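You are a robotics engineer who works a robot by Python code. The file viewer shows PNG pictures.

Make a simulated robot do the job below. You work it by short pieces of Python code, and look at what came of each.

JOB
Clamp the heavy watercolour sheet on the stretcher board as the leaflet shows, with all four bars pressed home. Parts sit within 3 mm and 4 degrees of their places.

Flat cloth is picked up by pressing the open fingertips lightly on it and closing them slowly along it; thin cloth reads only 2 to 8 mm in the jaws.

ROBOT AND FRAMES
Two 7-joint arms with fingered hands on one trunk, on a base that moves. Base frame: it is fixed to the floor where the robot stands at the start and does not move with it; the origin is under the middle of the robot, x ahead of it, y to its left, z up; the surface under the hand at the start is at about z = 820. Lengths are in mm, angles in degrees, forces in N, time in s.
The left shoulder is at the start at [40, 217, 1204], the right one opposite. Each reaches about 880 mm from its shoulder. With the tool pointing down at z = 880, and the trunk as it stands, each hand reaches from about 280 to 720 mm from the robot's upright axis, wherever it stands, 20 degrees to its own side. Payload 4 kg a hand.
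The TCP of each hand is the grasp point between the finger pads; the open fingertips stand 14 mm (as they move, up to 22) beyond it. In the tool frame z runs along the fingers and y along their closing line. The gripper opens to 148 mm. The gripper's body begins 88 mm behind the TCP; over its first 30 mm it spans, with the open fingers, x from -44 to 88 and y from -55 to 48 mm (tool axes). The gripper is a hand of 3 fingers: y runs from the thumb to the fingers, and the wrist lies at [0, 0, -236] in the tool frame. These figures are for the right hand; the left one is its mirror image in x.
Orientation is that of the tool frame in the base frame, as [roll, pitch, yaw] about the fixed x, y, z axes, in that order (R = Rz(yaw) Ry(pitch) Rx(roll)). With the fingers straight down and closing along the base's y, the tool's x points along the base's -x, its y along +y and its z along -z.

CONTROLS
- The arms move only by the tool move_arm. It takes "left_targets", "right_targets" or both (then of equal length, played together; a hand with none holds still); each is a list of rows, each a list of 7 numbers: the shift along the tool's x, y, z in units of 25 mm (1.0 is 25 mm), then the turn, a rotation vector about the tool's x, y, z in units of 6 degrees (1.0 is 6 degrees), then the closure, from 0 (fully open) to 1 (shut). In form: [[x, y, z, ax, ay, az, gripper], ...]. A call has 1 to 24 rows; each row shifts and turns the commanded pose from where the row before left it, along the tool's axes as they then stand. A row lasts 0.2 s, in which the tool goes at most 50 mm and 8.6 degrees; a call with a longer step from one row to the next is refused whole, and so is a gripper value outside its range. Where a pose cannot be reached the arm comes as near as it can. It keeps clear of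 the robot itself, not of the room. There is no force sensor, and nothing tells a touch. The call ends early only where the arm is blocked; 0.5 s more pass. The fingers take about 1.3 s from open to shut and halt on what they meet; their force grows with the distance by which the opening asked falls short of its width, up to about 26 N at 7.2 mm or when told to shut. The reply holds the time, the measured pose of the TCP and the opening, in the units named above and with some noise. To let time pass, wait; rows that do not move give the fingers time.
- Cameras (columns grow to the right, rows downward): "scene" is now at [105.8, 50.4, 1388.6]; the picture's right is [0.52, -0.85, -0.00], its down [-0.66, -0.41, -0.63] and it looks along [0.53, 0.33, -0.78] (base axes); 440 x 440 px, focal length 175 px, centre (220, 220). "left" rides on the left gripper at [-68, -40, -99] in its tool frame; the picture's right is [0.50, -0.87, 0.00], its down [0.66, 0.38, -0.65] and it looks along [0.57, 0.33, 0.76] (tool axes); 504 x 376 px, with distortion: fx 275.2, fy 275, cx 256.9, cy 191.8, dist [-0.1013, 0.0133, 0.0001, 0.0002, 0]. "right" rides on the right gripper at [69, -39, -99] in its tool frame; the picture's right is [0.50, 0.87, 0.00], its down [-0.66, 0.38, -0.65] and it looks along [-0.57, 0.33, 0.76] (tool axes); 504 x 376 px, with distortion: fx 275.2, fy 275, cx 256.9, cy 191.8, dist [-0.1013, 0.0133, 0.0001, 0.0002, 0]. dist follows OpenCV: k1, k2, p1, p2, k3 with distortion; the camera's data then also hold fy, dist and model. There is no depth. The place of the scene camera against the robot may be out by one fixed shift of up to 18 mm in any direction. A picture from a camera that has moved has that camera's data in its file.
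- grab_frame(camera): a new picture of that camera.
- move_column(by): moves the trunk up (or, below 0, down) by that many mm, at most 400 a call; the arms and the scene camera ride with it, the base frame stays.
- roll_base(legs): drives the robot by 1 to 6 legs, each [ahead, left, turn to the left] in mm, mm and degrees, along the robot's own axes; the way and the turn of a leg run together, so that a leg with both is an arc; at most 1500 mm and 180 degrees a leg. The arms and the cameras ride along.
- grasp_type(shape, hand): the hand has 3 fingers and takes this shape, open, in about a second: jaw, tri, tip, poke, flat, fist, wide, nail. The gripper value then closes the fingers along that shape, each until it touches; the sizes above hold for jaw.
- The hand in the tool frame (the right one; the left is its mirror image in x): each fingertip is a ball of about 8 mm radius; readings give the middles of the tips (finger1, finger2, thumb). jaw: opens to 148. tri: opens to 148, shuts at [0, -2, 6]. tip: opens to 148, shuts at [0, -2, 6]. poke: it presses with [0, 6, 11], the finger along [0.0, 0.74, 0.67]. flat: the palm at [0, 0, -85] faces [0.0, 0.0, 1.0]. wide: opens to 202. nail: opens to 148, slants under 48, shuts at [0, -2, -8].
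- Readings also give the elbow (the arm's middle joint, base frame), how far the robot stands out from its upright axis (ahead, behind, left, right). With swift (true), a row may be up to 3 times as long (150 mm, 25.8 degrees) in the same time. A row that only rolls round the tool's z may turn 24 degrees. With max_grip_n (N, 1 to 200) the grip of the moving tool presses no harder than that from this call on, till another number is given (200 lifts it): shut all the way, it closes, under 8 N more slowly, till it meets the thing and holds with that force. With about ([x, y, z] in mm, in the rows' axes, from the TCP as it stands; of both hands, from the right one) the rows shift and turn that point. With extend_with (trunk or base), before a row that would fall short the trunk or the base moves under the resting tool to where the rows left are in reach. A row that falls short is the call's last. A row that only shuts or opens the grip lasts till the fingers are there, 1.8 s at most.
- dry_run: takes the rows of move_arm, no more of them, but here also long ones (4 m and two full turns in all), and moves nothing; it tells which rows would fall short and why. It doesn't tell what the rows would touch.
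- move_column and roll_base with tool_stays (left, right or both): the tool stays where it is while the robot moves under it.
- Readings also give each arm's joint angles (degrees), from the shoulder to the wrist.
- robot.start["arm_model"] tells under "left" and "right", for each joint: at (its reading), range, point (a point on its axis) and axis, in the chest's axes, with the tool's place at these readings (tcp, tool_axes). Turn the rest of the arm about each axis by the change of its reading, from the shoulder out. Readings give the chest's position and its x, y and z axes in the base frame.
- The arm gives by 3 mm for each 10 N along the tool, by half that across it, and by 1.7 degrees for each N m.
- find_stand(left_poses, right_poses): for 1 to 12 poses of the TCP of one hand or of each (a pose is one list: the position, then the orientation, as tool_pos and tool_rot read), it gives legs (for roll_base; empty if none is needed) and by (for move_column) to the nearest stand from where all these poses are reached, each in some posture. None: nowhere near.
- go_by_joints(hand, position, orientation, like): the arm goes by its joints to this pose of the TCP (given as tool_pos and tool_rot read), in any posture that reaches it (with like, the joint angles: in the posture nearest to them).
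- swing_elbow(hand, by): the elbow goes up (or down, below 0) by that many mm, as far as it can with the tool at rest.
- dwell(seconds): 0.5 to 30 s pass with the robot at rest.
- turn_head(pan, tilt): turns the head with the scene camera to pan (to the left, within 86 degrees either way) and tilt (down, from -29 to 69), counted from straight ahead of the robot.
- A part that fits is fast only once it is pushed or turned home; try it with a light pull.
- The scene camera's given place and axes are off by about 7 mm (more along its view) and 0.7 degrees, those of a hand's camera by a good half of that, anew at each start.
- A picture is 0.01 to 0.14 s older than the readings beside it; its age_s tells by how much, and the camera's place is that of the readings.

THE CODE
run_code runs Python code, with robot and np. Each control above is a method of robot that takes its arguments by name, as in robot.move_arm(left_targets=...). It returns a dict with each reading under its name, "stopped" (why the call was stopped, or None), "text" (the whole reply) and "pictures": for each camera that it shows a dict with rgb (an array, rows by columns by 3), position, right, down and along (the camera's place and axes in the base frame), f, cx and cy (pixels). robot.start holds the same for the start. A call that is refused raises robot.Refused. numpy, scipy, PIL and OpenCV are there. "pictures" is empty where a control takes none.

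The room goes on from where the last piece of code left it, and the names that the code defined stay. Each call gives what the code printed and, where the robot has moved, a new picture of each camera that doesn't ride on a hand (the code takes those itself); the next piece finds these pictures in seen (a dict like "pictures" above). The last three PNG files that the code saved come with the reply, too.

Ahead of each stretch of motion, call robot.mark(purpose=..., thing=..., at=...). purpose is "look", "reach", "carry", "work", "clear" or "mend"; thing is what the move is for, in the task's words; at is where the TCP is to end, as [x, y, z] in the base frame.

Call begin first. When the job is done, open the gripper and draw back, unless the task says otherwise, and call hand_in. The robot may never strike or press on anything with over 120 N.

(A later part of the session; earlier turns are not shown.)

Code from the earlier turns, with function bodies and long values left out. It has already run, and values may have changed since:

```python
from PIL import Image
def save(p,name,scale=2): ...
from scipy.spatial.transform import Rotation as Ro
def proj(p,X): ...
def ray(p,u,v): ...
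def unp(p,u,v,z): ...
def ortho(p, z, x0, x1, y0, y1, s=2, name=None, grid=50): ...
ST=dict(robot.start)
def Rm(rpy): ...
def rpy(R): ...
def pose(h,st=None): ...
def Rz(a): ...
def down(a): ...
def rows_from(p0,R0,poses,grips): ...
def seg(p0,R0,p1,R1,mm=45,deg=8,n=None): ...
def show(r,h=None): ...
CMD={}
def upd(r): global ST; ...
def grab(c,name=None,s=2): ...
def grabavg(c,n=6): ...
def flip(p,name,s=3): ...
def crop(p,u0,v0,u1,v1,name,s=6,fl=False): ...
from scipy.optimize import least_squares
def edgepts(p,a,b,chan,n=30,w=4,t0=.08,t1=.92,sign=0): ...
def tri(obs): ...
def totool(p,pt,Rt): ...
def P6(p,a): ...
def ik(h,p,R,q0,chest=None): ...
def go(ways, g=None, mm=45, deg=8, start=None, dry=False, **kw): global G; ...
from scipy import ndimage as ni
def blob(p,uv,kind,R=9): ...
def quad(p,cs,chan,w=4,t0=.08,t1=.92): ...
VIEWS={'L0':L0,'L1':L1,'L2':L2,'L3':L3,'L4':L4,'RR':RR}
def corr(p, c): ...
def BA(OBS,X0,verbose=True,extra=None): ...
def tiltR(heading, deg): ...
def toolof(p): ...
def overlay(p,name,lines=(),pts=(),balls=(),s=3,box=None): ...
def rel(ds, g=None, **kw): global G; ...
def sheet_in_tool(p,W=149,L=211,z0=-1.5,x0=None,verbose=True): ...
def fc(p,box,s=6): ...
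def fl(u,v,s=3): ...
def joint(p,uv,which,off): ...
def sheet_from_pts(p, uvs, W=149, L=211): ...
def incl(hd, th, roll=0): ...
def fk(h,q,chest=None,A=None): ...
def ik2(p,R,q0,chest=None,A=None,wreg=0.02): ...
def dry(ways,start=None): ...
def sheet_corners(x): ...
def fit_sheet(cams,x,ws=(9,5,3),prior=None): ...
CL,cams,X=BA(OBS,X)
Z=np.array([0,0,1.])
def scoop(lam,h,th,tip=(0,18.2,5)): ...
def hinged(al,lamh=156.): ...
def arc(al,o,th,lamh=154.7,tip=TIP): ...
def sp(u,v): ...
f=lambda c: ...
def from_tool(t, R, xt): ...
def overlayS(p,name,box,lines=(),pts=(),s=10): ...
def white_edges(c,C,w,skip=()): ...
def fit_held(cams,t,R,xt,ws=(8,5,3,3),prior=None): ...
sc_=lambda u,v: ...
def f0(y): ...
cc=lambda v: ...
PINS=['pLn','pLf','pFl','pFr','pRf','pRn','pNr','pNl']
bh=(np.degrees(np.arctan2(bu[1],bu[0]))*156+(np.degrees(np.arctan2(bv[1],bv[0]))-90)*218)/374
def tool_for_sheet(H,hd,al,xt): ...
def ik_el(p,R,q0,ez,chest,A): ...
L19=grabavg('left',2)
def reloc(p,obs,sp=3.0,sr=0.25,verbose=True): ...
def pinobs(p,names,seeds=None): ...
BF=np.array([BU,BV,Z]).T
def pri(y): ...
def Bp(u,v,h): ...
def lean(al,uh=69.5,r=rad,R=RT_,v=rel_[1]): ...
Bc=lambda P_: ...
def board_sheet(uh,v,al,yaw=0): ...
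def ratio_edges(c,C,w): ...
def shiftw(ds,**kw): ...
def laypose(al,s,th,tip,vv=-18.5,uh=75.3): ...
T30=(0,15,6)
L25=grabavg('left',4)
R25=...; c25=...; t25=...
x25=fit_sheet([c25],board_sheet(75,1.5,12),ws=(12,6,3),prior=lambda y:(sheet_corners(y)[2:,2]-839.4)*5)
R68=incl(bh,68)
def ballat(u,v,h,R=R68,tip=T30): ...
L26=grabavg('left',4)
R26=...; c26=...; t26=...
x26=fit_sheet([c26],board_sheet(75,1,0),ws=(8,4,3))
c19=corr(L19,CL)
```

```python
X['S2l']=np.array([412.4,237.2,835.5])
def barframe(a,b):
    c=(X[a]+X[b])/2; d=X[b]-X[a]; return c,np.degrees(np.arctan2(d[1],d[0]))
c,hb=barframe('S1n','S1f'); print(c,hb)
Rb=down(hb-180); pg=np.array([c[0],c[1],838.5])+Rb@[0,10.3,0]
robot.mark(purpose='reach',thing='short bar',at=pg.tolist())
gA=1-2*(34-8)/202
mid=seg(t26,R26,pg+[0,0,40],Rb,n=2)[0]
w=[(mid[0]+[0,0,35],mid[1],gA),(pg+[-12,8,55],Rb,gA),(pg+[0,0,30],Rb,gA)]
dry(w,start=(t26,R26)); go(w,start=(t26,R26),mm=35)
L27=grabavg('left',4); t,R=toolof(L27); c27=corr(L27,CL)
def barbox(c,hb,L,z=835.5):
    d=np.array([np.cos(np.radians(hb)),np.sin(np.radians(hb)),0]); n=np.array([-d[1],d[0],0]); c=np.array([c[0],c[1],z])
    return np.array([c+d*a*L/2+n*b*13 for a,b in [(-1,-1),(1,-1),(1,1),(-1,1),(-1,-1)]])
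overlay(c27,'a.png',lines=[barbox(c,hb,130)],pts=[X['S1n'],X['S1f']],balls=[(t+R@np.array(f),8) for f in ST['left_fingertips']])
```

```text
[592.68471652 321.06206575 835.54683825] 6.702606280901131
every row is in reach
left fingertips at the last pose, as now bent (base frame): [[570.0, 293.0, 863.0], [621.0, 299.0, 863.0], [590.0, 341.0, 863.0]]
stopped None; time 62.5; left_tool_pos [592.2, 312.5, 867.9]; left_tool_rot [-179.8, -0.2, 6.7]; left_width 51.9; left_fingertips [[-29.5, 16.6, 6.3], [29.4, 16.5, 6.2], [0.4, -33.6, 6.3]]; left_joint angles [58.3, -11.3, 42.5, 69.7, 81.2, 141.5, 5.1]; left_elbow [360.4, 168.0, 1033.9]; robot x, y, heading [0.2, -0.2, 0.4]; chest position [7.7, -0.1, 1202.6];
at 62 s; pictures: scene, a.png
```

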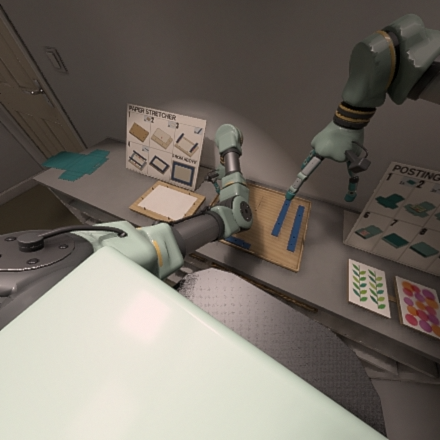

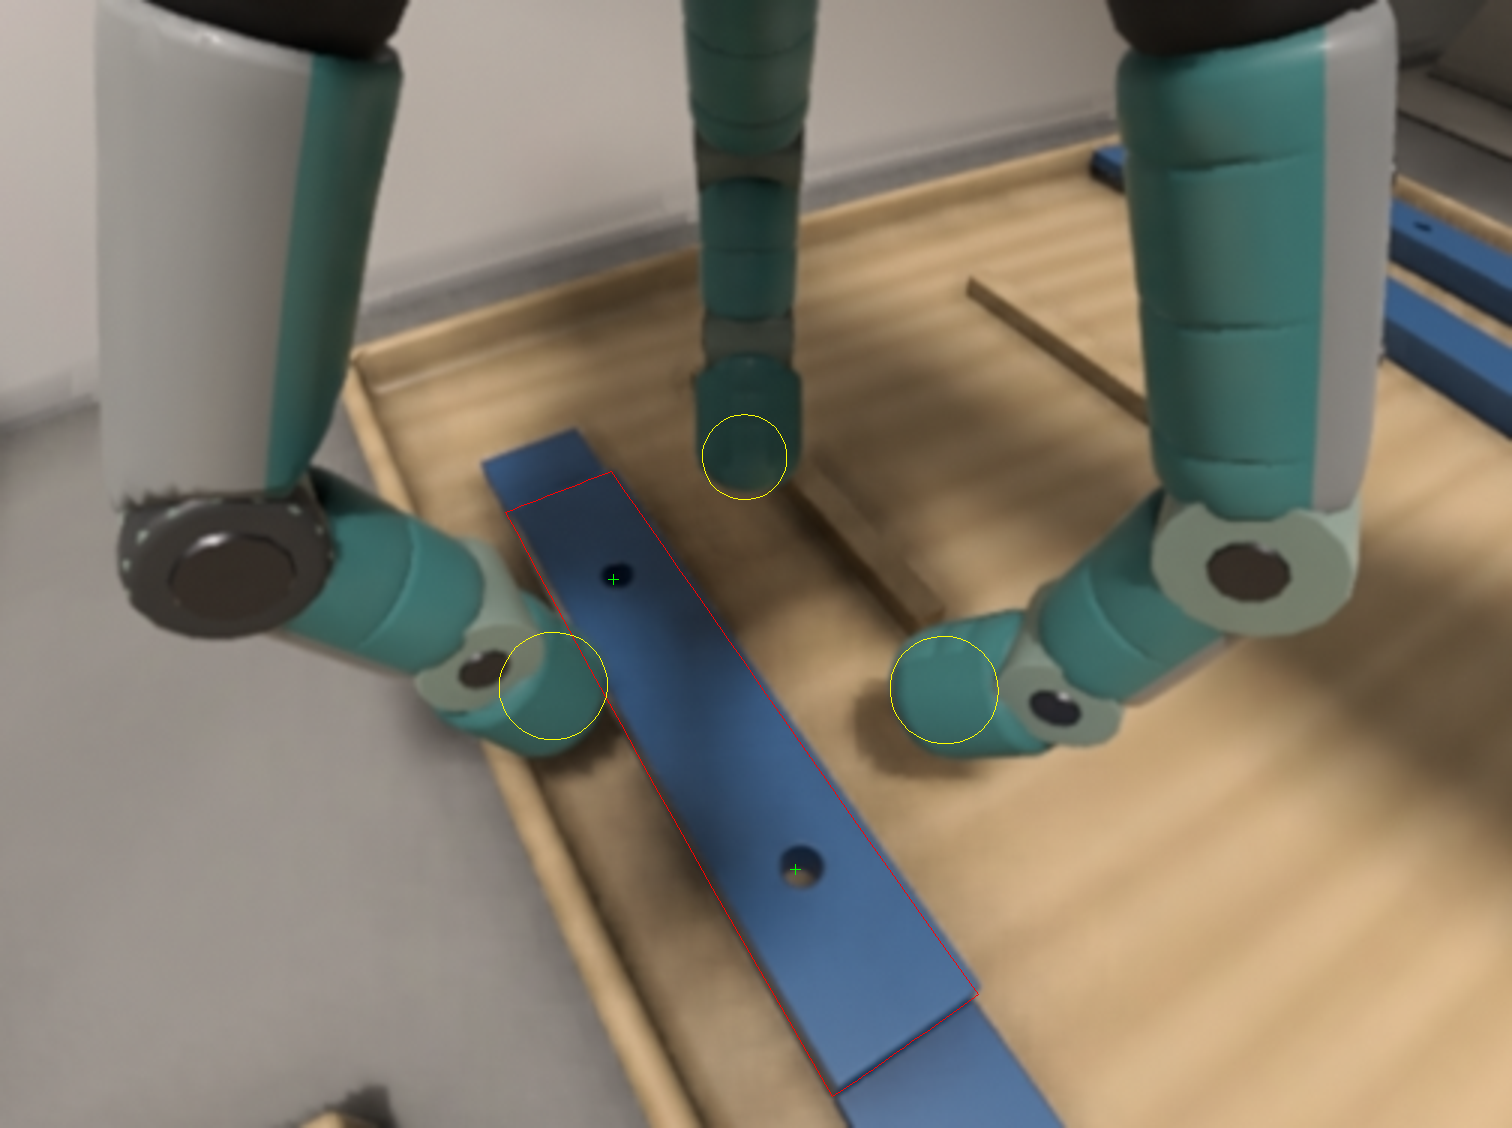

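```python
def hole(p,uv,R=14):
    u,v=uv
    for it in range(3):
        iu,iv=int(round(u)),int(round(v))
        a=p['rgb'][max(iv-R,0):iv+R+1,max(iu-R,0):iu+R+1].astype(float); ou,ov=max(iu-R,0),max(iv-R,0)
        c=a[...,2]-0.9*a[...,0]; yy,xx=np.mgrid[:c.shape[0],:c.shape[1]]; rr=np.hypot(xx-(u-ou),yy-(v-ov))
        m=(rr<R)&(c>np.percentile(c[rr<R],50)); Am=np.c_[np.ones(m.sum()),xx[m],yy[m]]; k=np.linalg.lstsq(Am,c[m],rcond=None)[0]; bg=k[0]+k[1]*xx+k[2]*yy
        w=np.clip(((bg-c)/bg-0.2)/0.4,0,1)
        lab,n=ni.label(w>0.5)
        if n==0: return None
        cm=np.array(ni.center_of_mass(w>0.5,lab,range(1,n+1))); kk=np.argmin(np.linalg.norm(cm-[v-ov,u-ou],axis=1))+1
        mm=ni.binary_fill_holes(lab==kk); w2=np.where(ni.binary_erosion(mm),1,w)*ni.binary_dilation(mm)
        cy,cx=ni.center_of_mass(w2); u,v=ou+cx,ov+cy
    return np.array([u,v])
def two_holes(c,uva,uvb,spacing,up=Z):
    da,db=ray(c,*uva),ray(c,*uvb); a=da/-(da@up); b=db/-(db@up); h=spacing/np.linalg.norm(a-b)
    return c['position']+a*h,c['position']+b*h
ha,hb_=hole(L27,fl(801,866)),hole(L27,fl(617,575),10)
A_,B_=two_holes(c27,ha,hb_,70); print(A_,B_,'tool',R.T@(A_-t),R.T@(B_-t))
print('edges', [ (R.T@(unp(c27,*fl(*uv),A_[2])-t)).round(1) for uv in [(838,1089),(980,991),(780,709),(680,818)]], 'rim',[(R.T@(unp(c27,*fl(*uv),A_[2])-t)).round(1) for uv in [(690,1125),(560,855)]])
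```

```text
[557.39235006 316.36472057 836.93478292] [626.91176269 324.5532044  836.93478292] tool [-34.70818232 -10.30109907  31.10327692] [ 35.29119129 -10.41291996  31.37748676]
edges [array([-63.8, -22.9,  31. ]), array([-63.9,   2.3,  30.9]), array([-8.1,  2.1, 31.2]), array([-17.4, -23.1,  31.2])] rim [array([-57.4, -42.6,  31.1]), array([-13.4, -42.9,  31.3])]
at 62 s; pictures: none, as the robot has not moved
```

```python
rel([(0.2,1.0,12),(0,0.2,9),(0,0,5),(0,0,2.4),(0,0,0,1.0)],max_grip_n=200)
L28=grabavg('left',2)
robot.mark(purpose='carry',thing='short bar',at=Bp(0,102,45).tolist())
rel([(0,0,-6),(0,0,-12),(0,0,-18)])
L29=grabavg('left',4); t,R=toolof(L29); c29=corr(L29,CL)
flip(L28,'a.png',2); flip(L29,'b.png',3)
```

```text
stopped None; time 65.2; left_tool_pos [594.3, 312.2, 839.8]; left_tool_rot [-179.8, -0.2, 6.7]; left_width 33.6; left_fingertips [[-18.9, 11.7, 3.9], [16.6, 11.1, 5.8], [-0.6, -27.8, 5.7]]; left_joint angles [55.8, -10.3, 41.3, 67.3, 88.3, 136.3, 11.3]; left_elbow [354.4, 173.7, 1020.7]; robot x, y, heading [0.2, -0.2, 0.4]; chest position [7.5, -0.2, 1202.6]; 
cmd [594.2 309.7 840.1] [180.    0.    6.7]
stopped None; time 66.5; left_tool_pos [594.5, 310.6, 875.4]; left_tool_rot [-179.8, -0.2, 6.7]; left_width 30.0; left_fingertips [[-8.1, 8.5, 0.6], [4.5, 9.5, 0.4], [-0.6, -27.8, 5.7]]; left_joint angles [59.2, -11.7, 43.0, 69.9, 79.5, 142.4, 4.1]; left_elbow [361.3, 164.4, 1036.5]; robot x, y, heading [0.2, -0.2, 0.4]; chest position [7.7, -0.1, 1202.6]; 
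cmd [594.2 309.7 876.1] [180.    0.    6.7]
at 66 s; pictures: scene, a.png, b.png
```

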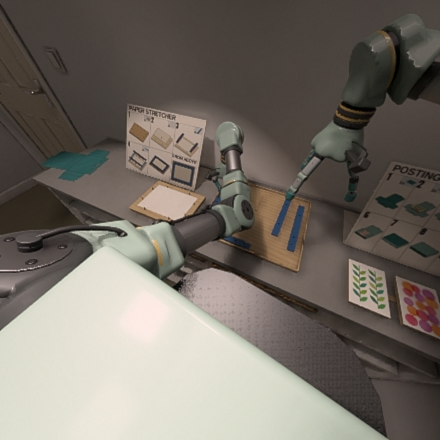

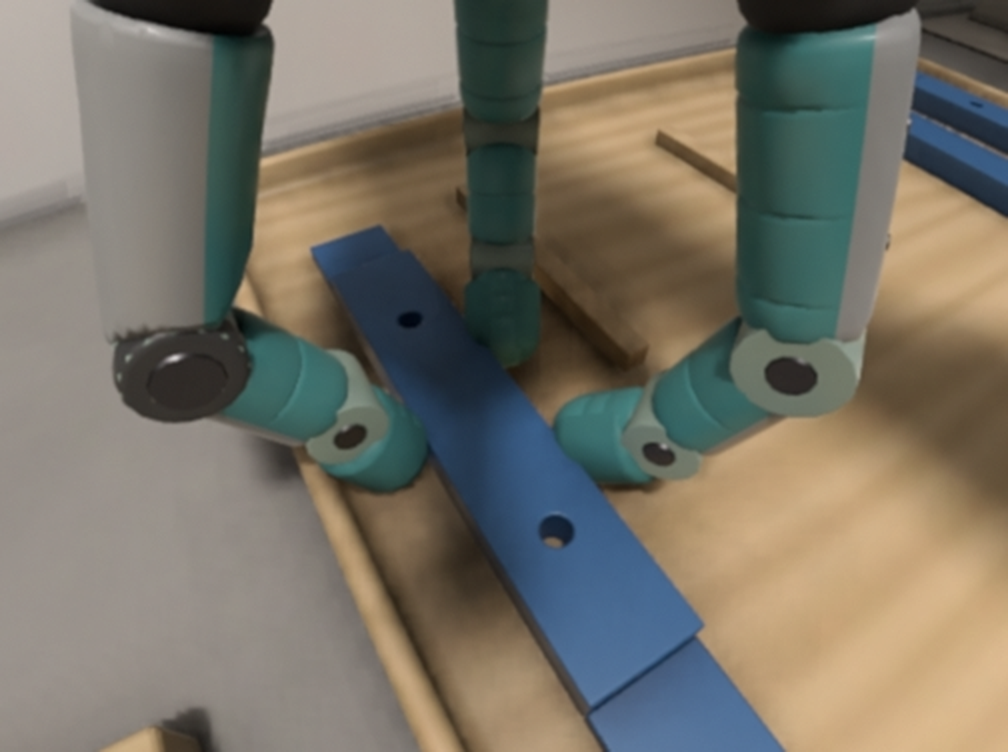

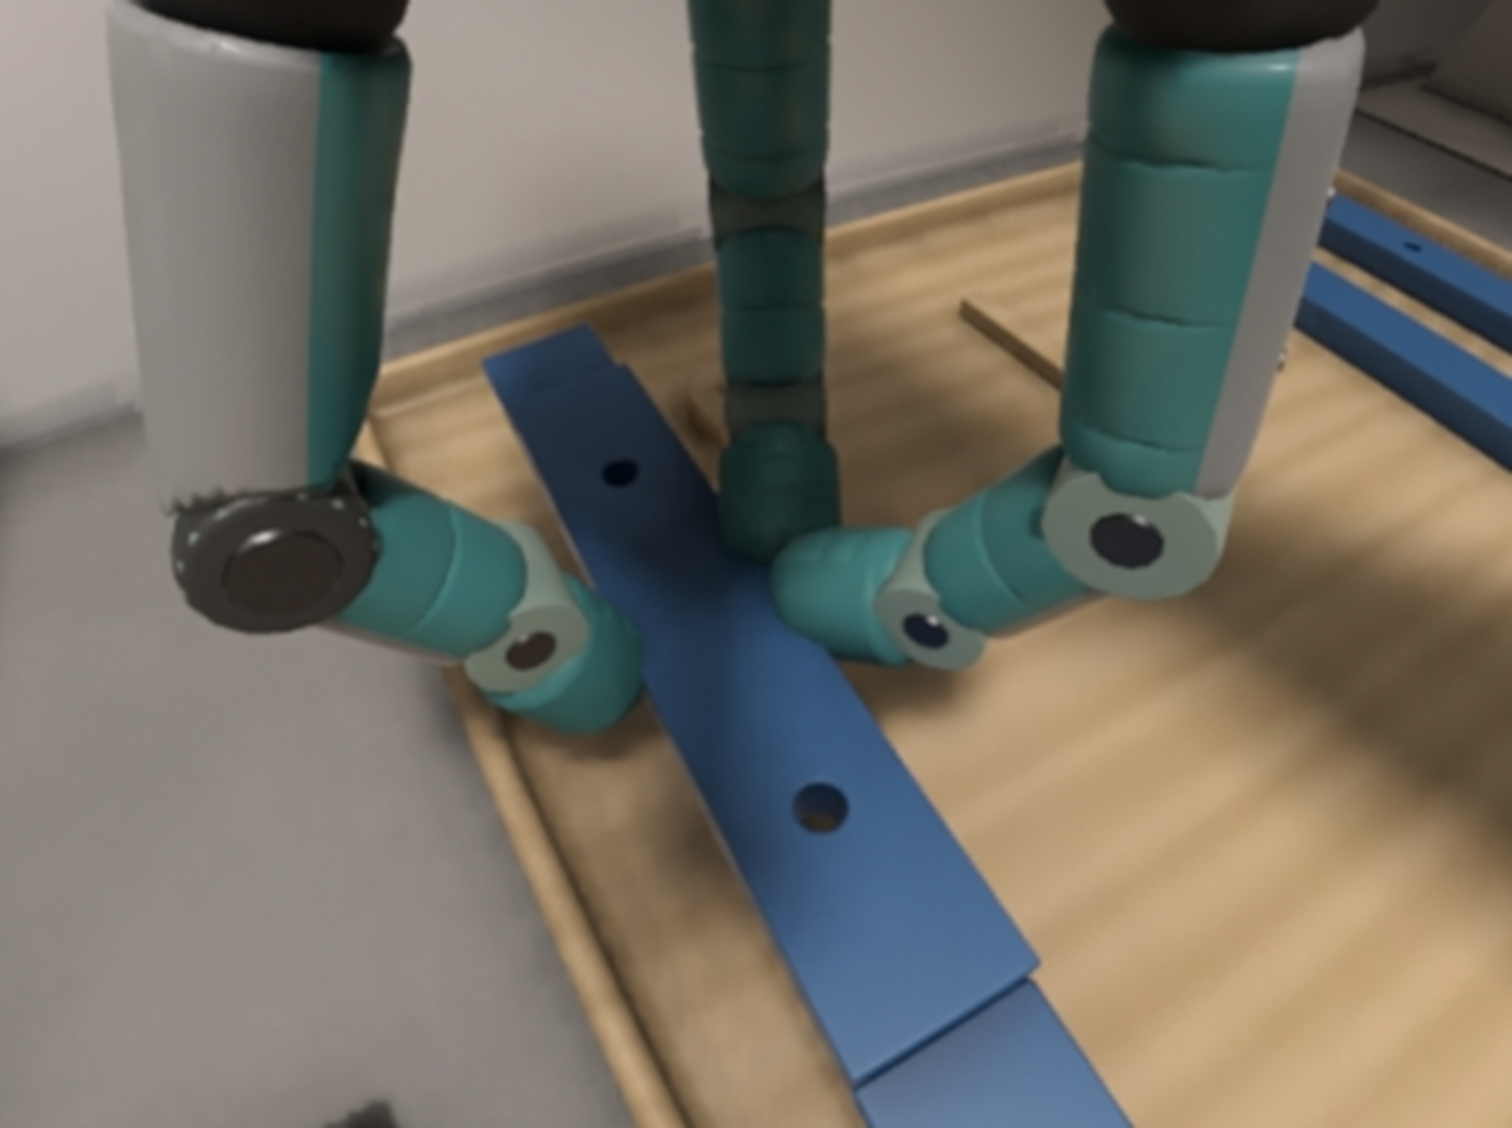

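```python
def ctool(p): return totool(corr(p,CL),*toolof(p))
# bar frame as tool axes: x along, y across, z down; origin middle of the top face
def pnp(c,pairs,x0,prior=None):
    def f(x):
        Rr=Ro.from_rotvec(x[3:6],degrees=True).as_matrix()
        return np.r_[np.concatenate([proj(c,x[:3]+Rr@np.array(m,float))-np.array(uv) for m,uv in pairs]),prior(x) if prior else []]
    s=least_squares(f,x0,loss='soft_l1'); return s.x,s.fun
c27t=ctool(L27)
for uv in [(838,1089),(980,991),(481,464),(577,428)]:
    d=ray(c27t,*fl(*uv)); print([(c27t['position']+d*(z-c27t['position'][2])/d[2]).round(1) for z in (31.2,37.2)])
for nm,p,pts in (('L28',L28,[(556.5*1.5,531*1.5),(410*1.5,319*1.5),(591*1.5,708*1.5),(704*1.5,626*1.5),(311*1.5,248*1.5),(380*1.5,225*1.5),(409*1.5,251*1.5)]),('L29',L29,[(820,807),(619,472),(856,1080),(1040,963),(483,360),(587,323),(626,365)])):
    uv=[np.array(fl(*q)) for q in pts]; uv[0]=hole(p,uv[0],16); uv[1]=hole(p,uv[1],10)
    M=[(-35,0,0),(35,0,0),(-64.5,-12.6,0),(-64.5,12.6,0),(90,-12.6,6),(90,12.6,6),(64.5,12.6,0)]
    x,res=pnp(ctool(p),list(zip(M,uv)),np.array([0,-8,3,0,0,0.])); print(nm,x.round(2),res.round(1))
```

```text
[array([-63.8, -22.8,  31.2]), array([-63.5, -21.9,  37.2])]
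[array([-63.9,   2.4,  31.2]), array([-63.6,   4.4,  37.2])]
[array([ 82.1, -24. ,  31.2]), array([ 89.1, -23.2,  37.2])]
[array([82.5,  0.5, 31.2]), array([89.5,  2.5, 37.2])]
L28 [-1.11 -8.01  4.26 -0.62 -0.21 -0.  ] [ 0.2  0.4 -0.7  0.  -0.2  0.2  0.2 -0.6  0.2 -0.4 -0.2 -0.2  0.5  0.7]
L29 [-1.6  -8.72  3.13 -4.02  0.48  2.91] [-0.1  0.6 -1.1 -0.  -0.2 -0.   0.4 -0.5  0.3 -0.4 -0.1 -0.3  0.6  0.7]
at 66 s; pictures: none, as the robot has not moved
```

```python
BARM={'S':dict(h=35,step=64.5,end=89.5,tz=6),'L':dict(h=60,step=96,end=122,tz=0)}
def bar_edges(c,x,kind,w=4):
    Rr=Ro.from_rotvec(x[3:6],degrees=True).as_matrix(); T=lambda m:x[:3]+Rr@np.array(m,float)
    rgb=c['rgb'].astype(float); ch=(rgb[...,2]-rgb[...,0])/(rgb[...,2]+rgb[...,0]+10); E=[]
    Ls=BARM[kind]['step']-3
    for sy in (-1,1):
        for s_ in np.linspace(-Ls,Ls,60):
            a=T((s_,sy*12.6,0)); ua,ub=proj(c,T((s_-1,sy*12.6,0))),proj(c,T((s_+1,sy*12.6,0)))
            if not(np.isfinite(ua).all() and 8<ua[0]<495 and 8<ua[1]<368): continue
            tt=(ub-ua)/np.linalg.norm(ub-ua); nn=np.array([-tt[1],tt[0]]); sg=np.sign(nn@(proj(c,T((s_,sy*10,0)))-proj(c,a)))
            e=edgepts(c,ua,ub,rgb[...,2]-rgb[...,0],n=1,w=w,t0=.5,t1=.5,sign=sg); nn*=sg
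            if not len(e): continue
            g=lambda q: rgb[int(np.clip(round(q[1]),0,375)),int(np.clip(round(q[0]),0,503))]
            ci,co=g(e[0]+3*nn),g(e[0]-3*nn)
            if ci[2]>ci[1]+8 and ci[2]>ci[0]+15 and co[0]>co[2]: E.append((sy,ray(c,*e[0])))
    return E
def held_bar(p,x,kind='S',name=None):
    c=ctool(p); hh=BARM[kind]['h']
    T=lambda x,m:x[:3]+Ro.from_rotvec(x[3:6],degrees=True).as_matrix()@np.array(m,float)
    uv=[hole(p,proj(c,T(x,(-hh,0,0))),16),hole(p,proj(c,T(x,(hh,0,0))),9)]
    print('holes px',np.round(uv,2).tolist())
    return uv
held_bar(L29,x)
rel([(0,0,0),(0,0,0),(0,0,0)],max_grip_n=10)
L30=grabavg('left',4); held_bar(L30,x)
c=ctool(L30); Rr=Ro.from_rotvec(x[3:6],degrees=True).as_matrix()
overlay(c,'a.png',lines=[[x[:3]+Rr@np.array(m) for m in [(-64.5,-12.6,0),(64.5,-12.6,0),(64.5,12.6,0),(-64.5,12.6,0),(-64.5,-12.6,0)]]],balls=[(np.array(f),8) for f in ST['left_fingertips']],box=(120,0,380,280),s=4)
```

```text
holes px [[230.08, 105.72], [297.68, 217.14]]
stopped None; time 67.6; left_tool_pos [594.6, 310.5, 875.4]; left_tool_rot [-179.8, -0.2, 6.7]; left_width 30.0; left_fingertips [[-10.0, 8.1, 1.7], [5.8, 7.8, 1.9], [0.2, -28.1, 6.3]]; left_joint angles [59.2, -11.7, 42.9, 69.9, 79.5, 142.4, 4.1]; left_elbow [361.3, 164.4, 1036.5]; robot x, y, heading [0.2, -0.2, 0.4]; chest position [7.7, -0.1, 1202.6]; 
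cmd [594.2 309.7 876.1] [180.    0.    6.7]
holes px [[231.99, 103.5], [301.01, 216.2]]
at 68 s; pictures: scene, a.png
```

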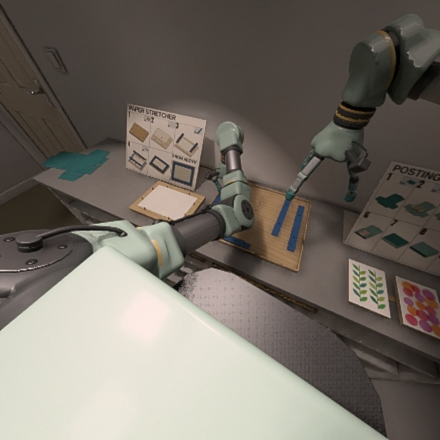

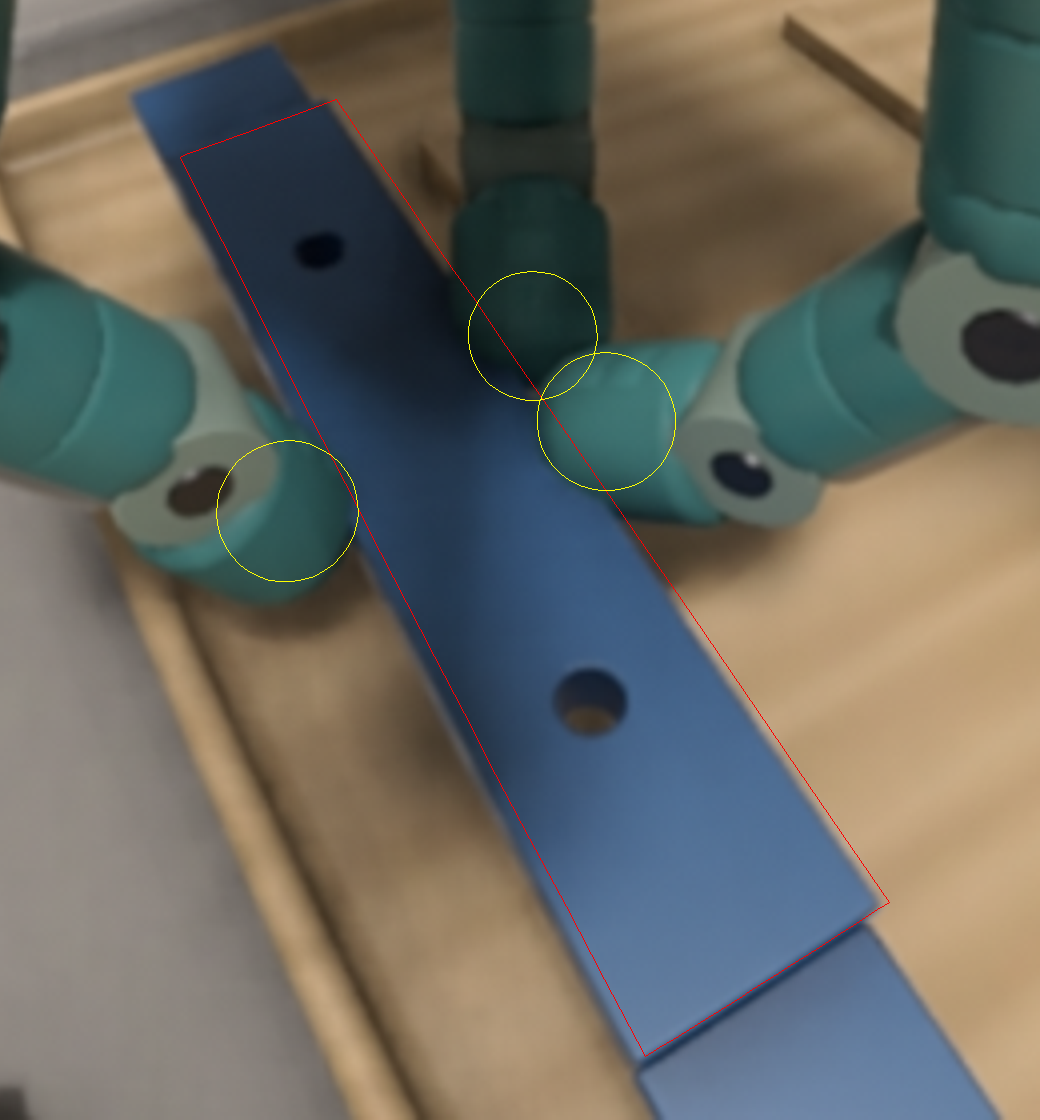

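```python
r=upd(robot.dwell(seconds=1.0)); show(r,'left')
L31=grabavg('left',4); held_bar(L31,x)
```

```text
stopped None; time 68.6; left_tool_pos [594.5, 310.5, 875.4]; left_tool_rot [-179.8, -0.2, 6.7]; left_width 30.4; left_fingertips [[-10.9, 7.6, 2.4], [6.6, 7.7, 3.1], [0.2, -28.1, 6.3]]; left_joint angles [59.2, -11.7, 42.9, 69.9, 79.5, 142.4, 4.1]; left_elbow [361.3, 164.4, 1036.5]; robot x, y, heading [0.2, -0.2, 0.4]; chest position [7.7, -0.1, 1202.6]; 
holes px [[231.38, 104.61], [300.67, 215.51]]
at 69 s; pictures: scene
```

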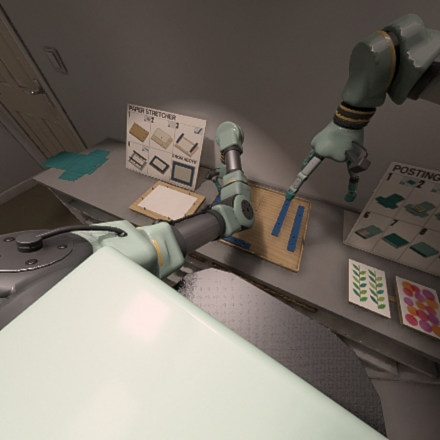

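```python
HW=12.7
def model_edges(kind):
    if kind=='S':
        return [((-62,HW,0),(62,HW,0),(0,-1,0),'sil'),((-88,-HW,12),(88,-HW,12),(0,1,0),'sil'),((89.7,-11,6),(89.7,11,6),(-1,0,0),'sil'),((-88,HW,6),(-68,HW,6),(0,-1,0),'sil'),((74,HW,6),(88,HW,6),(0,-1,0),'sil'),((-64.5,-11,0),(-64.5,11,0),(1,0,0),'lum')]
    return [((-120,HW,0),(120,HW,0),(0,-1,0),'sil'),((-94,-HW,12),(94,-HW,12),(0,1,0),'sil'),((122,-11,0),(122,11,0),(-1,0,0),'sil')]
def fit_bar(c,x,kind='S',ws=(6,4,3),prior=None,holes=(0,1),verbose=True):
    rgb=c['rgb'].astype(float); ME=model_edges(kind); hh=BARM[kind]['h']; chb=(rgb[...,2]-rgb[...,0]); x=np.array(x,float); xin=x.copy()
    def T(x,m): return x[:3]+Ro.from_rotvec(x[3:6],degrees=True).apply(np.array(m,float))
    g=lambda q: rgb[int(np.clip(round(q[1]),0,375)),int(np.clip(round(q[0]),0,503))]
    for w in ws:
        E=[]
        for k,(A,Bb,inn,ty) in enumerate(ME):
            A,Bb,inn=map(np.array,(A,Bb,inn)); Ln=np.linalg.norm(Bb-A); d=(Bb-A)/Ln
            for t in np.linspace(0,1,max(6,int(Ln/3))):
                m=A+(Bb-A)*t; ua,ub,ui=proj(c,T(x,[m-d,m+d,m+inn*2]))
                if not(np.isfinite(ua).all() and 8<ua[0]<495 and 8<ua[1]<368): continue
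                tt=(ub-ua)/np.linalg.norm(ub-ua); nn=np.array([-tt[1],tt[0]]); sg=np.sign(nn@(ui-(ua+ub)/2))
                e=edgepts(c,ua,ub,chb if ty=='sil' else rgb[...,2],n=1,w=w,t0=.5,t1=.5,sign=sg); nn*=sg
                if not len(e): continue
                ci,co=g(e[0]+3*nn),g(e[0]-3*nn)
                if ci[2]>ci[1]+8 and ci[2]>ci[0]+15 and (co[0]>co[2] or ty=='lum'): E.append((k,ray(c,*e[0])))
        H=[]
        for i in holes:
            m=(hh*(2*i-1),0,0); s0=proj(c,T(x,m)); b=hole(c,s0,16 if i==0 else 9)
            if b is not None and np.linalg.norm(b-s0)<8: H.append((m,b))
        ks=np.array([k for k,_ in E]); ds=np.array([d for _,d in E]); cnt=np.bincount(ks,minlength=len(ME))
        def f(y):
            N=np.array([np.cross(T(y,A)-c['position'],T(y,Bb)-c['position']) for A,Bb,_,_ in ME]); N/=np.linalg.norm(N,axis=1)[:,None]
            r=275*np.sum(N[ks]*ds,1)*np.sqrt(np.minimum(1,6/cnt[ks]))
            return np.r_[r,np.concatenate([2*(proj(c,T(y,m))-b) for m,b in H]) if H else [],(y-xin)*0.03,prior(y) if prior else []]
        s=least_squares(f,x,loss='soft_l1',f_scale=.5); x=s.x
    if verbose: print('bar',x.round(2),'n',cnt.tolist(),'hole res',[(proj(c,T(x,m))-b).round(2).tolist() for m,b in H],'edge res',np.median(np.abs(s.fun[:len(E)])).round(2))
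    return x
def barlines(x,kind='S'):
    T=lambda m:x[:3]+Ro.from_rotvec(x[3:6],degrees=True).apply(np.array(m,float))
    return [T([A,Bb]) for A,Bb,_,_ in model_edges(kind)]
print('check on the tray (should be level):'); fit_bar(ctool(L27),[0.3,-10.4,31.2,0,0,0]); fit_bar(ctool(L28),[-1,-8,4,0,0,0])
xb=fit_bar(ctool(L31),x)
overlay(ctool(L31),'a.png',lines=barlines(xb),box=(120,0,380,280),s=4)
```

```text
check on the tray (should be level):
bar [ 1.15 -9.67 33.62 -5.23  1.05 -0.45] n [41, 42, 7, 4, 6, 7] hole res [[-0.29, 0.15], [-0.36, -0.48]] edge res 0.19
bar [-0.72 -7.54  5.74 -7.8   1.01 -0.41] n [28, 43, 7, 5, 6, 7] hole res [[-0.34, -0.24], [-0.9, -0.32]] edge res 0.48
bar [-1.19 -9.7   4.55 -6.64  1.71  1.55] n [28, 42, 7, 4, 6, 7] hole res [[-0.25, 0.2], [-0.75, 0.07]] edge res 0.15
at 69 s; pictures: a.png
```

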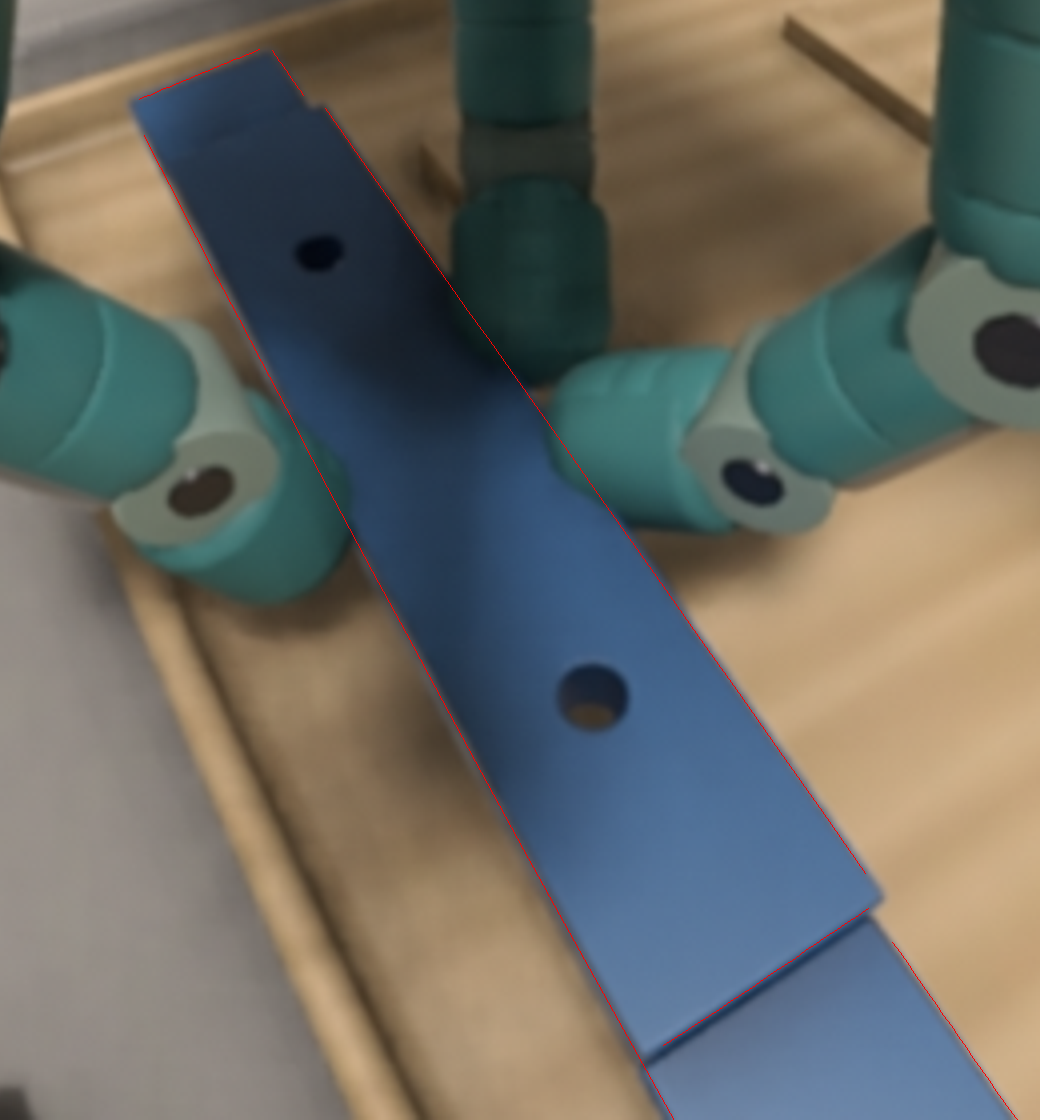

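```python
def level_pose(p,uva,uvb,sp):
    c=ctool(p); t,R=toolof(p); up=R.T@Z
    A,Bq=two_holes(c,hole(p,uva,16),hole(p,uvb,9),sp,up)
    ex=(Bq-A)/np.linalg.norm(Bq-A); ez=-up; return np.r_[(A+Bq)/2,Ro.from_matrix(np.array([ex,np.cross(ez,ex),ez]).T).as_rotvec(degrees=True)]
def model_edges(kind):
    if kind=='S':
        return [((-62,DM['y1'],0),(62,DM['y1'],0),(0,-1,0),'sil'),((-88,DM['y0'],12),(88,DM['y0'],12),(0,1,0),'sil'),((DM['xe'],-11,6),(DM['xe'],11,6),(-1,0,0),'sil'),((-88,DM['y2'],6),(-68,DM['y2'],6),(0,-1,0),'sil'),((74,DM['y3'],6),(88,DM['y3'],6),(0,-1,0),'sil'),((DM['xs'],-11,0),(DM['xs'],11,0),(1,0,0),'lum')]
    return [((-120,DM['y1'],0),(120,DM['y1'],0),(0,-1,0),'sil'),((-94,DM['y0'],12),(94,DM['y0'],12),(0,1,0),'sil'),((DM['xl'],-11,0),(DM['xl'],11,0),(-1,0,0),'sil')]
DM=dict(y1=12.7,y0=-12.7,xe=89.7,y2=12.7,y3=12.7,xs=-64.5,xl=122)
def edge_offsets(c,x,kind='S',w=4):
    rgb=c['rgb'].astype(float); chb=rgb[...,2]-rgb[...,0]; Rr=Ro.from_rotvec(x[3:6],degrees=True).as_matrix(); T=lambda m:x[:3]+np.array(m,float)@Rr.T
    g=lambda q: rgb[int(np.clip(round(q[1]),0,375)),int(np.clip(round(q[0]),0,503))]; out=[]
    for A,Bb,inn,ty in model_edges(kind):
        A,Bb,inn=map(np.array,(A,Bb,inn)); Ln=np.linalg.norm(Bb-A); d=(Bb-A)/Ln; vals=[]
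        for t in np.linspace(0,1,max(6,int(Ln/3))):
            m=A+(Bb-A)*t; ua,ub,ui=proj(c,T([m-d,m+d,m+inn*2]))
            if not(np.isfinite(ua).all() and 8<ua[0]<495 and 8<ua[1]<368): continue
            tt=(ub-ua)/np.linalg.norm(ub-ua); nn=np.array([-tt[1],tt[0]]); sg=np.sign(nn@(ui-(ua+ub)/2))
            e=edgepts(c,ua,ub,chb if ty=='sil' else rgb[...,2],n=1,w=w,t0=.5,t1=.5,sign=sg); nn*=sg
            if not len(e): continue
            ci,co=g(e[0]+3*nn),g(e[0]-3*nn)
            if ci[2]>ci[1]+8 and ci[2]>ci[0]+15 and (co[0]>co[2] or ty=='lum'):
                o=Rr.T@(c['position']-x[:3]); dd=Rr.T@ray(c,*e[0]); q=o+dd*(m[2]-o[2])/dd[2]; vals.append(q@np.abs(inn))
        out.append(np.round(np.percentile(vals,[20,50,80]),2).tolist() if vals else None)
    return out
for p,a,b in ((L27,fl(801,866),fl(617,575)),(L28,fl(835,796),fl(615,478))):
    xl_=level_pose(p,a,b,70); print(xl_.round(2),edge_offsets(ctool(p),xl_))
```

```text
[  0.31 -10.35  31.24  -0.19  -0.22  -0.08] [[13.03, 13.09, 13.15], [-11.19, -11.11, -10.92], [89.97, 89.98, 90.02], [12.95, 13.0, 13.04], [12.79, 12.92, 12.92], [-63.95, -63.91, -63.9]]
[-1.37 -8.33  3.94 -0.01 -0.14 -0.32] [[13.21, 13.34, 13.62], [-11.19, -11.04, -10.58], [90.11, 90.24, 90.29], [12.97, 12.98, 12.98], [13.64, 13.7, 13.76], [-64.19, -64.16, -64.12]]
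at 69 s; pictures: none, as the robot has not moved
```

```python
def model_edges(kind):
    if kind=='S':
        return [((-62,13.1,0),(62,13.1,0),(0,-1,0),'sil'),((-62,-13.1,0),(62,-13.1,0),(0,1,0),'sil'),((90.05,-11,6),(90.05,11,6),(-1,0,0),'sil'),((-88,13,6),(-68,13,6),(0,-1,0),'sil'),((74,13.1,6),(88,13.1,6),(0,-1,0),'sil'),((-64,-11,0),(-64,11,0),(1,0,0),'lum')]
    return [((-120,13.1,0),(120,13.1,0),(0,-1,0),'sil'),((-120,-13.1,0),(120,-13.1,0),(0,1,0),'sil'),((122,-11,0),(122,11,0),(-1,0,0),'sil')]
fit_bar(ctool(L27),[0.3,-10.4,31.2,0,0,0]); fit_bar(ctool(L28),[-1,-8,4,0,0,0])
xb=fit_bar(ctool(L31),x)
def tool_for_bar(P_,hdx,xb):
    Rbar=down(hdx-180); Rr=Ro.from_rotvec(xb[3:6],degrees=True).as_matrix(); R=Rbar@Rr.T
    return np.array(P_,float)-R@xb[:3],R
robot.mark(purpose='carry',thing='short bar',at=Bp(0,-117,16).tolist())
st=toolof(L31)
w=[tool_for_bar(Bp(90,-158,44),bh,xb),tool_for_bar(Bp(20,-133,38),bh,xb),tool_for_bar(Bp(0,-128,32),bh,xb)]
dry(w+[tool_for_bar(Bp(0,-109,8),bh,xb)],start=st)
go(w,start=st,mm=30)
L32=grabavg('left',4); xb=fit_bar(ctool(L32),xb); t,R=toolof(L32)
overlay(corr(L32,CL),'a.png',lines=[t+l@R.T for l in barlines(xb)],pts=[X[n] for n in PINS])
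```

```text
bar [ 4.700e-01 -1.007e+01  3.175e+01  8.600e-01  1.000e-02 -2.100e-01] n [41, 34, 7, 4, 6, 7] hole res [[-0.35, 0.17], [-0.25, -0.08]] edge res 0.07
bar [-1.46 -8.    3.95  0.37 -0.04 -0.13] n [29, 34, 7, 4, 6, 7] hole res [[-0.57, 0.0], [-0.8, 0.26]] edge res 0.09
bar [ -1.7  -10.06   3.59  -3.47   1.2    1.65] n [28, 33, 7, 4, 6, 7] hole res [[-0.25, -0.08], [-0.55, 0.18]] edge res 0.08
every row is in reach
left fingertips at the last pose, as now bent (base frame): [[444.0, 383.0, 848.0], [462.0, 385.0, 846.0], [449.0, 420.0, 846.0]]
stopped None; time 70.6; left_tool_pos [456.5, 371.9, 875.9]; left_tool_rot [-176.5, 1.3, 8.0]; left_width 30.4; left_fingertips [[-12.5, 8.5, 1.9], [6.6, 7.7, 3.1], [0.2, -28.1, 6.3]]; left_joint angles [56.6, -19.5, 59.4, 103.1, 61.1, 141.3, -27.6]; left_elbow [340.8, 118.7, 1023.9]; robot x, y, heading [0.2, -0.2, 0.4]; chest position [7.2, -0.1, 1202.6]; 
bar [-1.56 -9.98  3.29 -2.19  0.93  1.64] n [23, 34, 7, 4, 6, 7] hole res [[-0.28, -0.08], [0.14, -0.01]] edge res 0.11
at 71 s; pictures: scene, a.png
```

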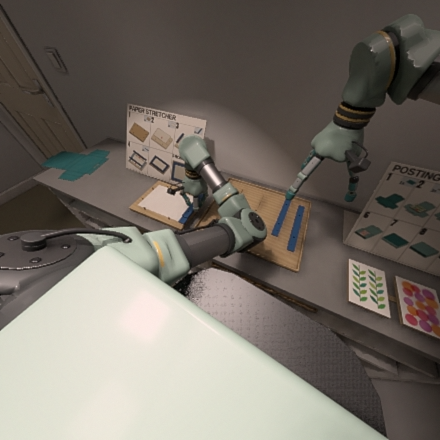

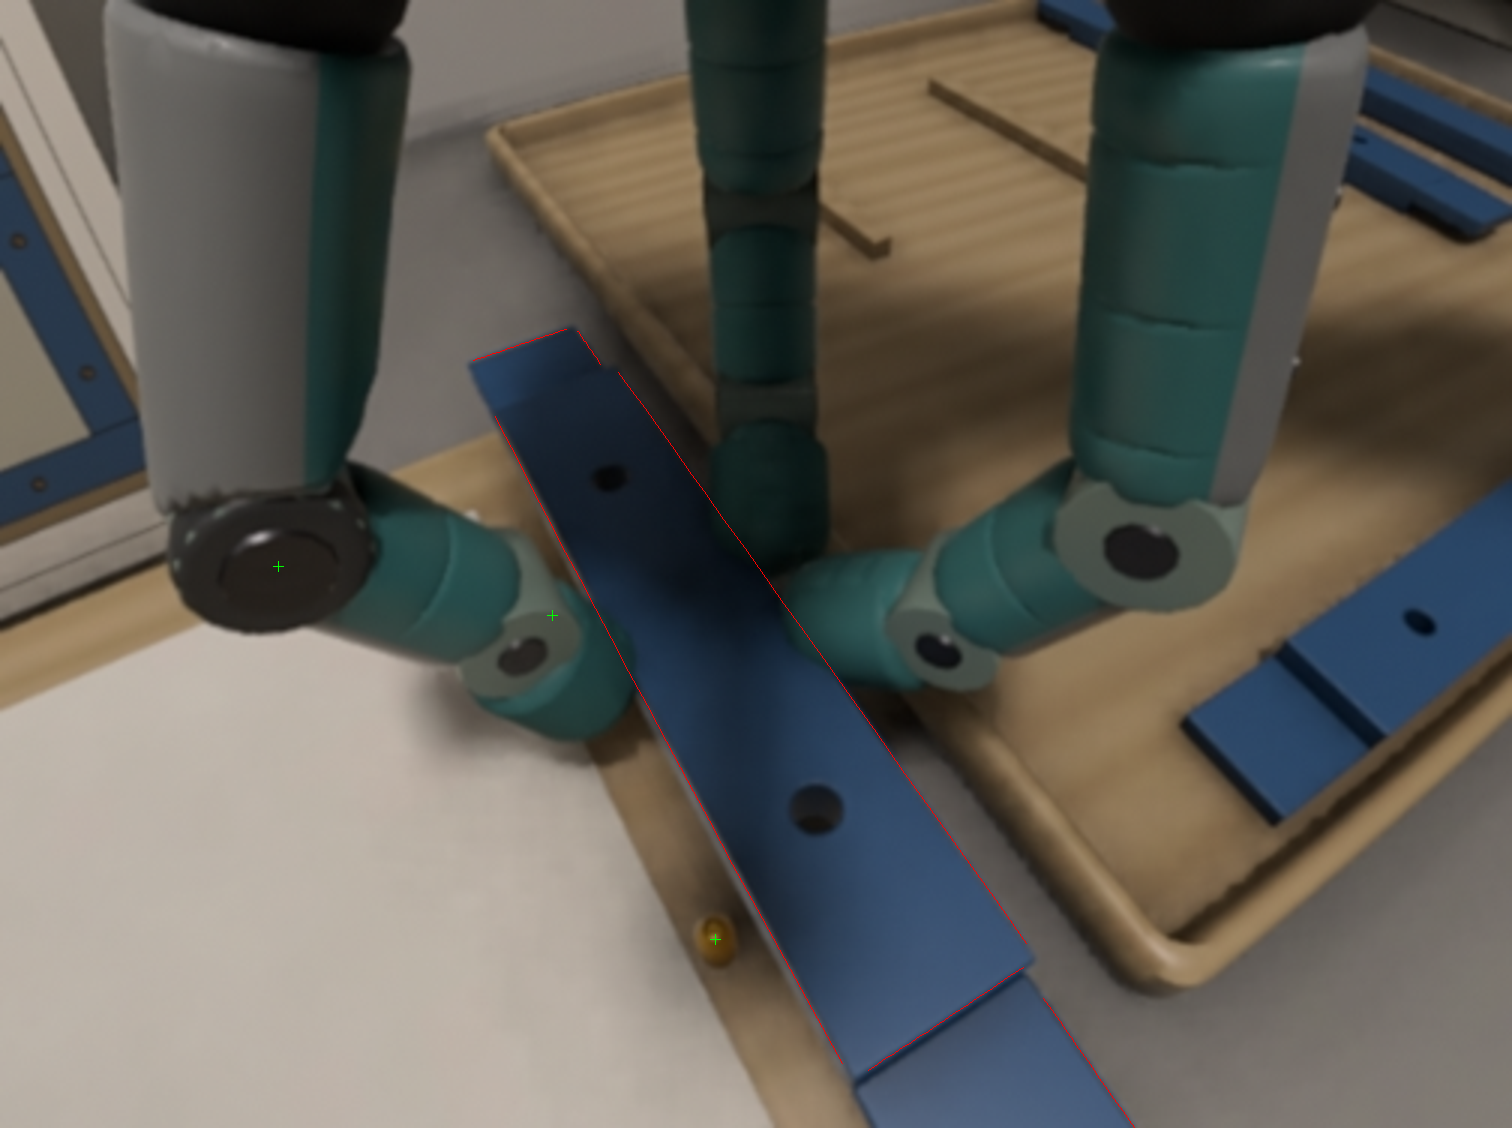

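```python
def bar_world(t,R,xb,kind='S'):
    Rr=Ro.from_rotvec(xb[3:6],degrees=True).as_matrix(); hh=BARM[kind]['h']
    out=[Bc(t+R@(xb[:3]+Rr@np.array(m,float))) for m in [(-hh,0,0),(hh,0,0)]]
    Rw=BF.T@R@Rr; print('holes (u,v,top h)',out,'roll',np.degrees(np.arcsin(Rw[2,1])).round(1)); return out
c32,t32,R32=reloc(L32,[(X['pRn'],blob(L32,fl(716,941),'pin',R=13)),(X['S2l'],np.array(fl(1420,622)))],sp=1.5,sr=0.15)
print([Bc(unp(c32,*fl(*uv),839.5)) for uv in [(780,1127),(600,775),(5,711),(200,627)]])
bar_world(t32,R32,xb)
tgt=lambda h,du=0,dv=0: tool_for_bar(Bp(0.15+du,-109.3+dv,h),bh,xb)
go([tgt(30,0,-6),tgt(28),tgt(25),tgt(22)],start=(t32,R32),mm=15)
L33=grabavg('left',4); xb3=fit_bar(ctool(L33),xb); t,R=toolof(L33); bar_world(t,R,xb3)
crop(L33,120,0,400,280,'a.png',5,False)
Image.open('a.png').rotate(180).save('a.png')
```

```text
reloc shift [ 0.2  0.2 -0.8] rot [ 0.03 -0.08  0.33] res 0.29 2
[array([ -61.3, -104.7,    1. ]), array([   1.6, -104.2,    1. ]), array([76. ,  3.6,  1. ]), array([ 75.6, -40.1,   1. ])]
holes (u,v,top h) [array([ -33.4, -126.9,   34.4]), array([  36.6, -127.6,   34. ])] roll -1.4
stopped None; time 71.8; left_tool_pos [451.9, 392.0, 862.9]; left_tool_rot [-177.7, 0.9, 9.0]; left_width 30.4; left_fingertips [[-12.5, 8.5, 1.9], [6.6, 7.7, 3.1], [0.2, -28.1, 6.3]]; left_joint angles [55.8, -16.6, 61.2, 102.0, 63.6, 141.7, -28.3]; left_elbow [343.5, 139.5, 1016.2]; robot x, y, heading [0.2, -0.2, 0.4]; chest position [7.3, 0.0, 1202.6]; 
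bar [-1.54 -9.89  3.61 -2.11  1.16  1.61] n [24, 34, 7, 4, 6, 7] hole res [[-0.5, 0.18], [0.02, -0.25]] edge res 0.14
holes (u,v,top h) [array([ -36.1, -109.6,   21.5]), array([  33.9, -108.6,   21.7])] roll -0.1
at 72 s; pictures: scene, a.png
```

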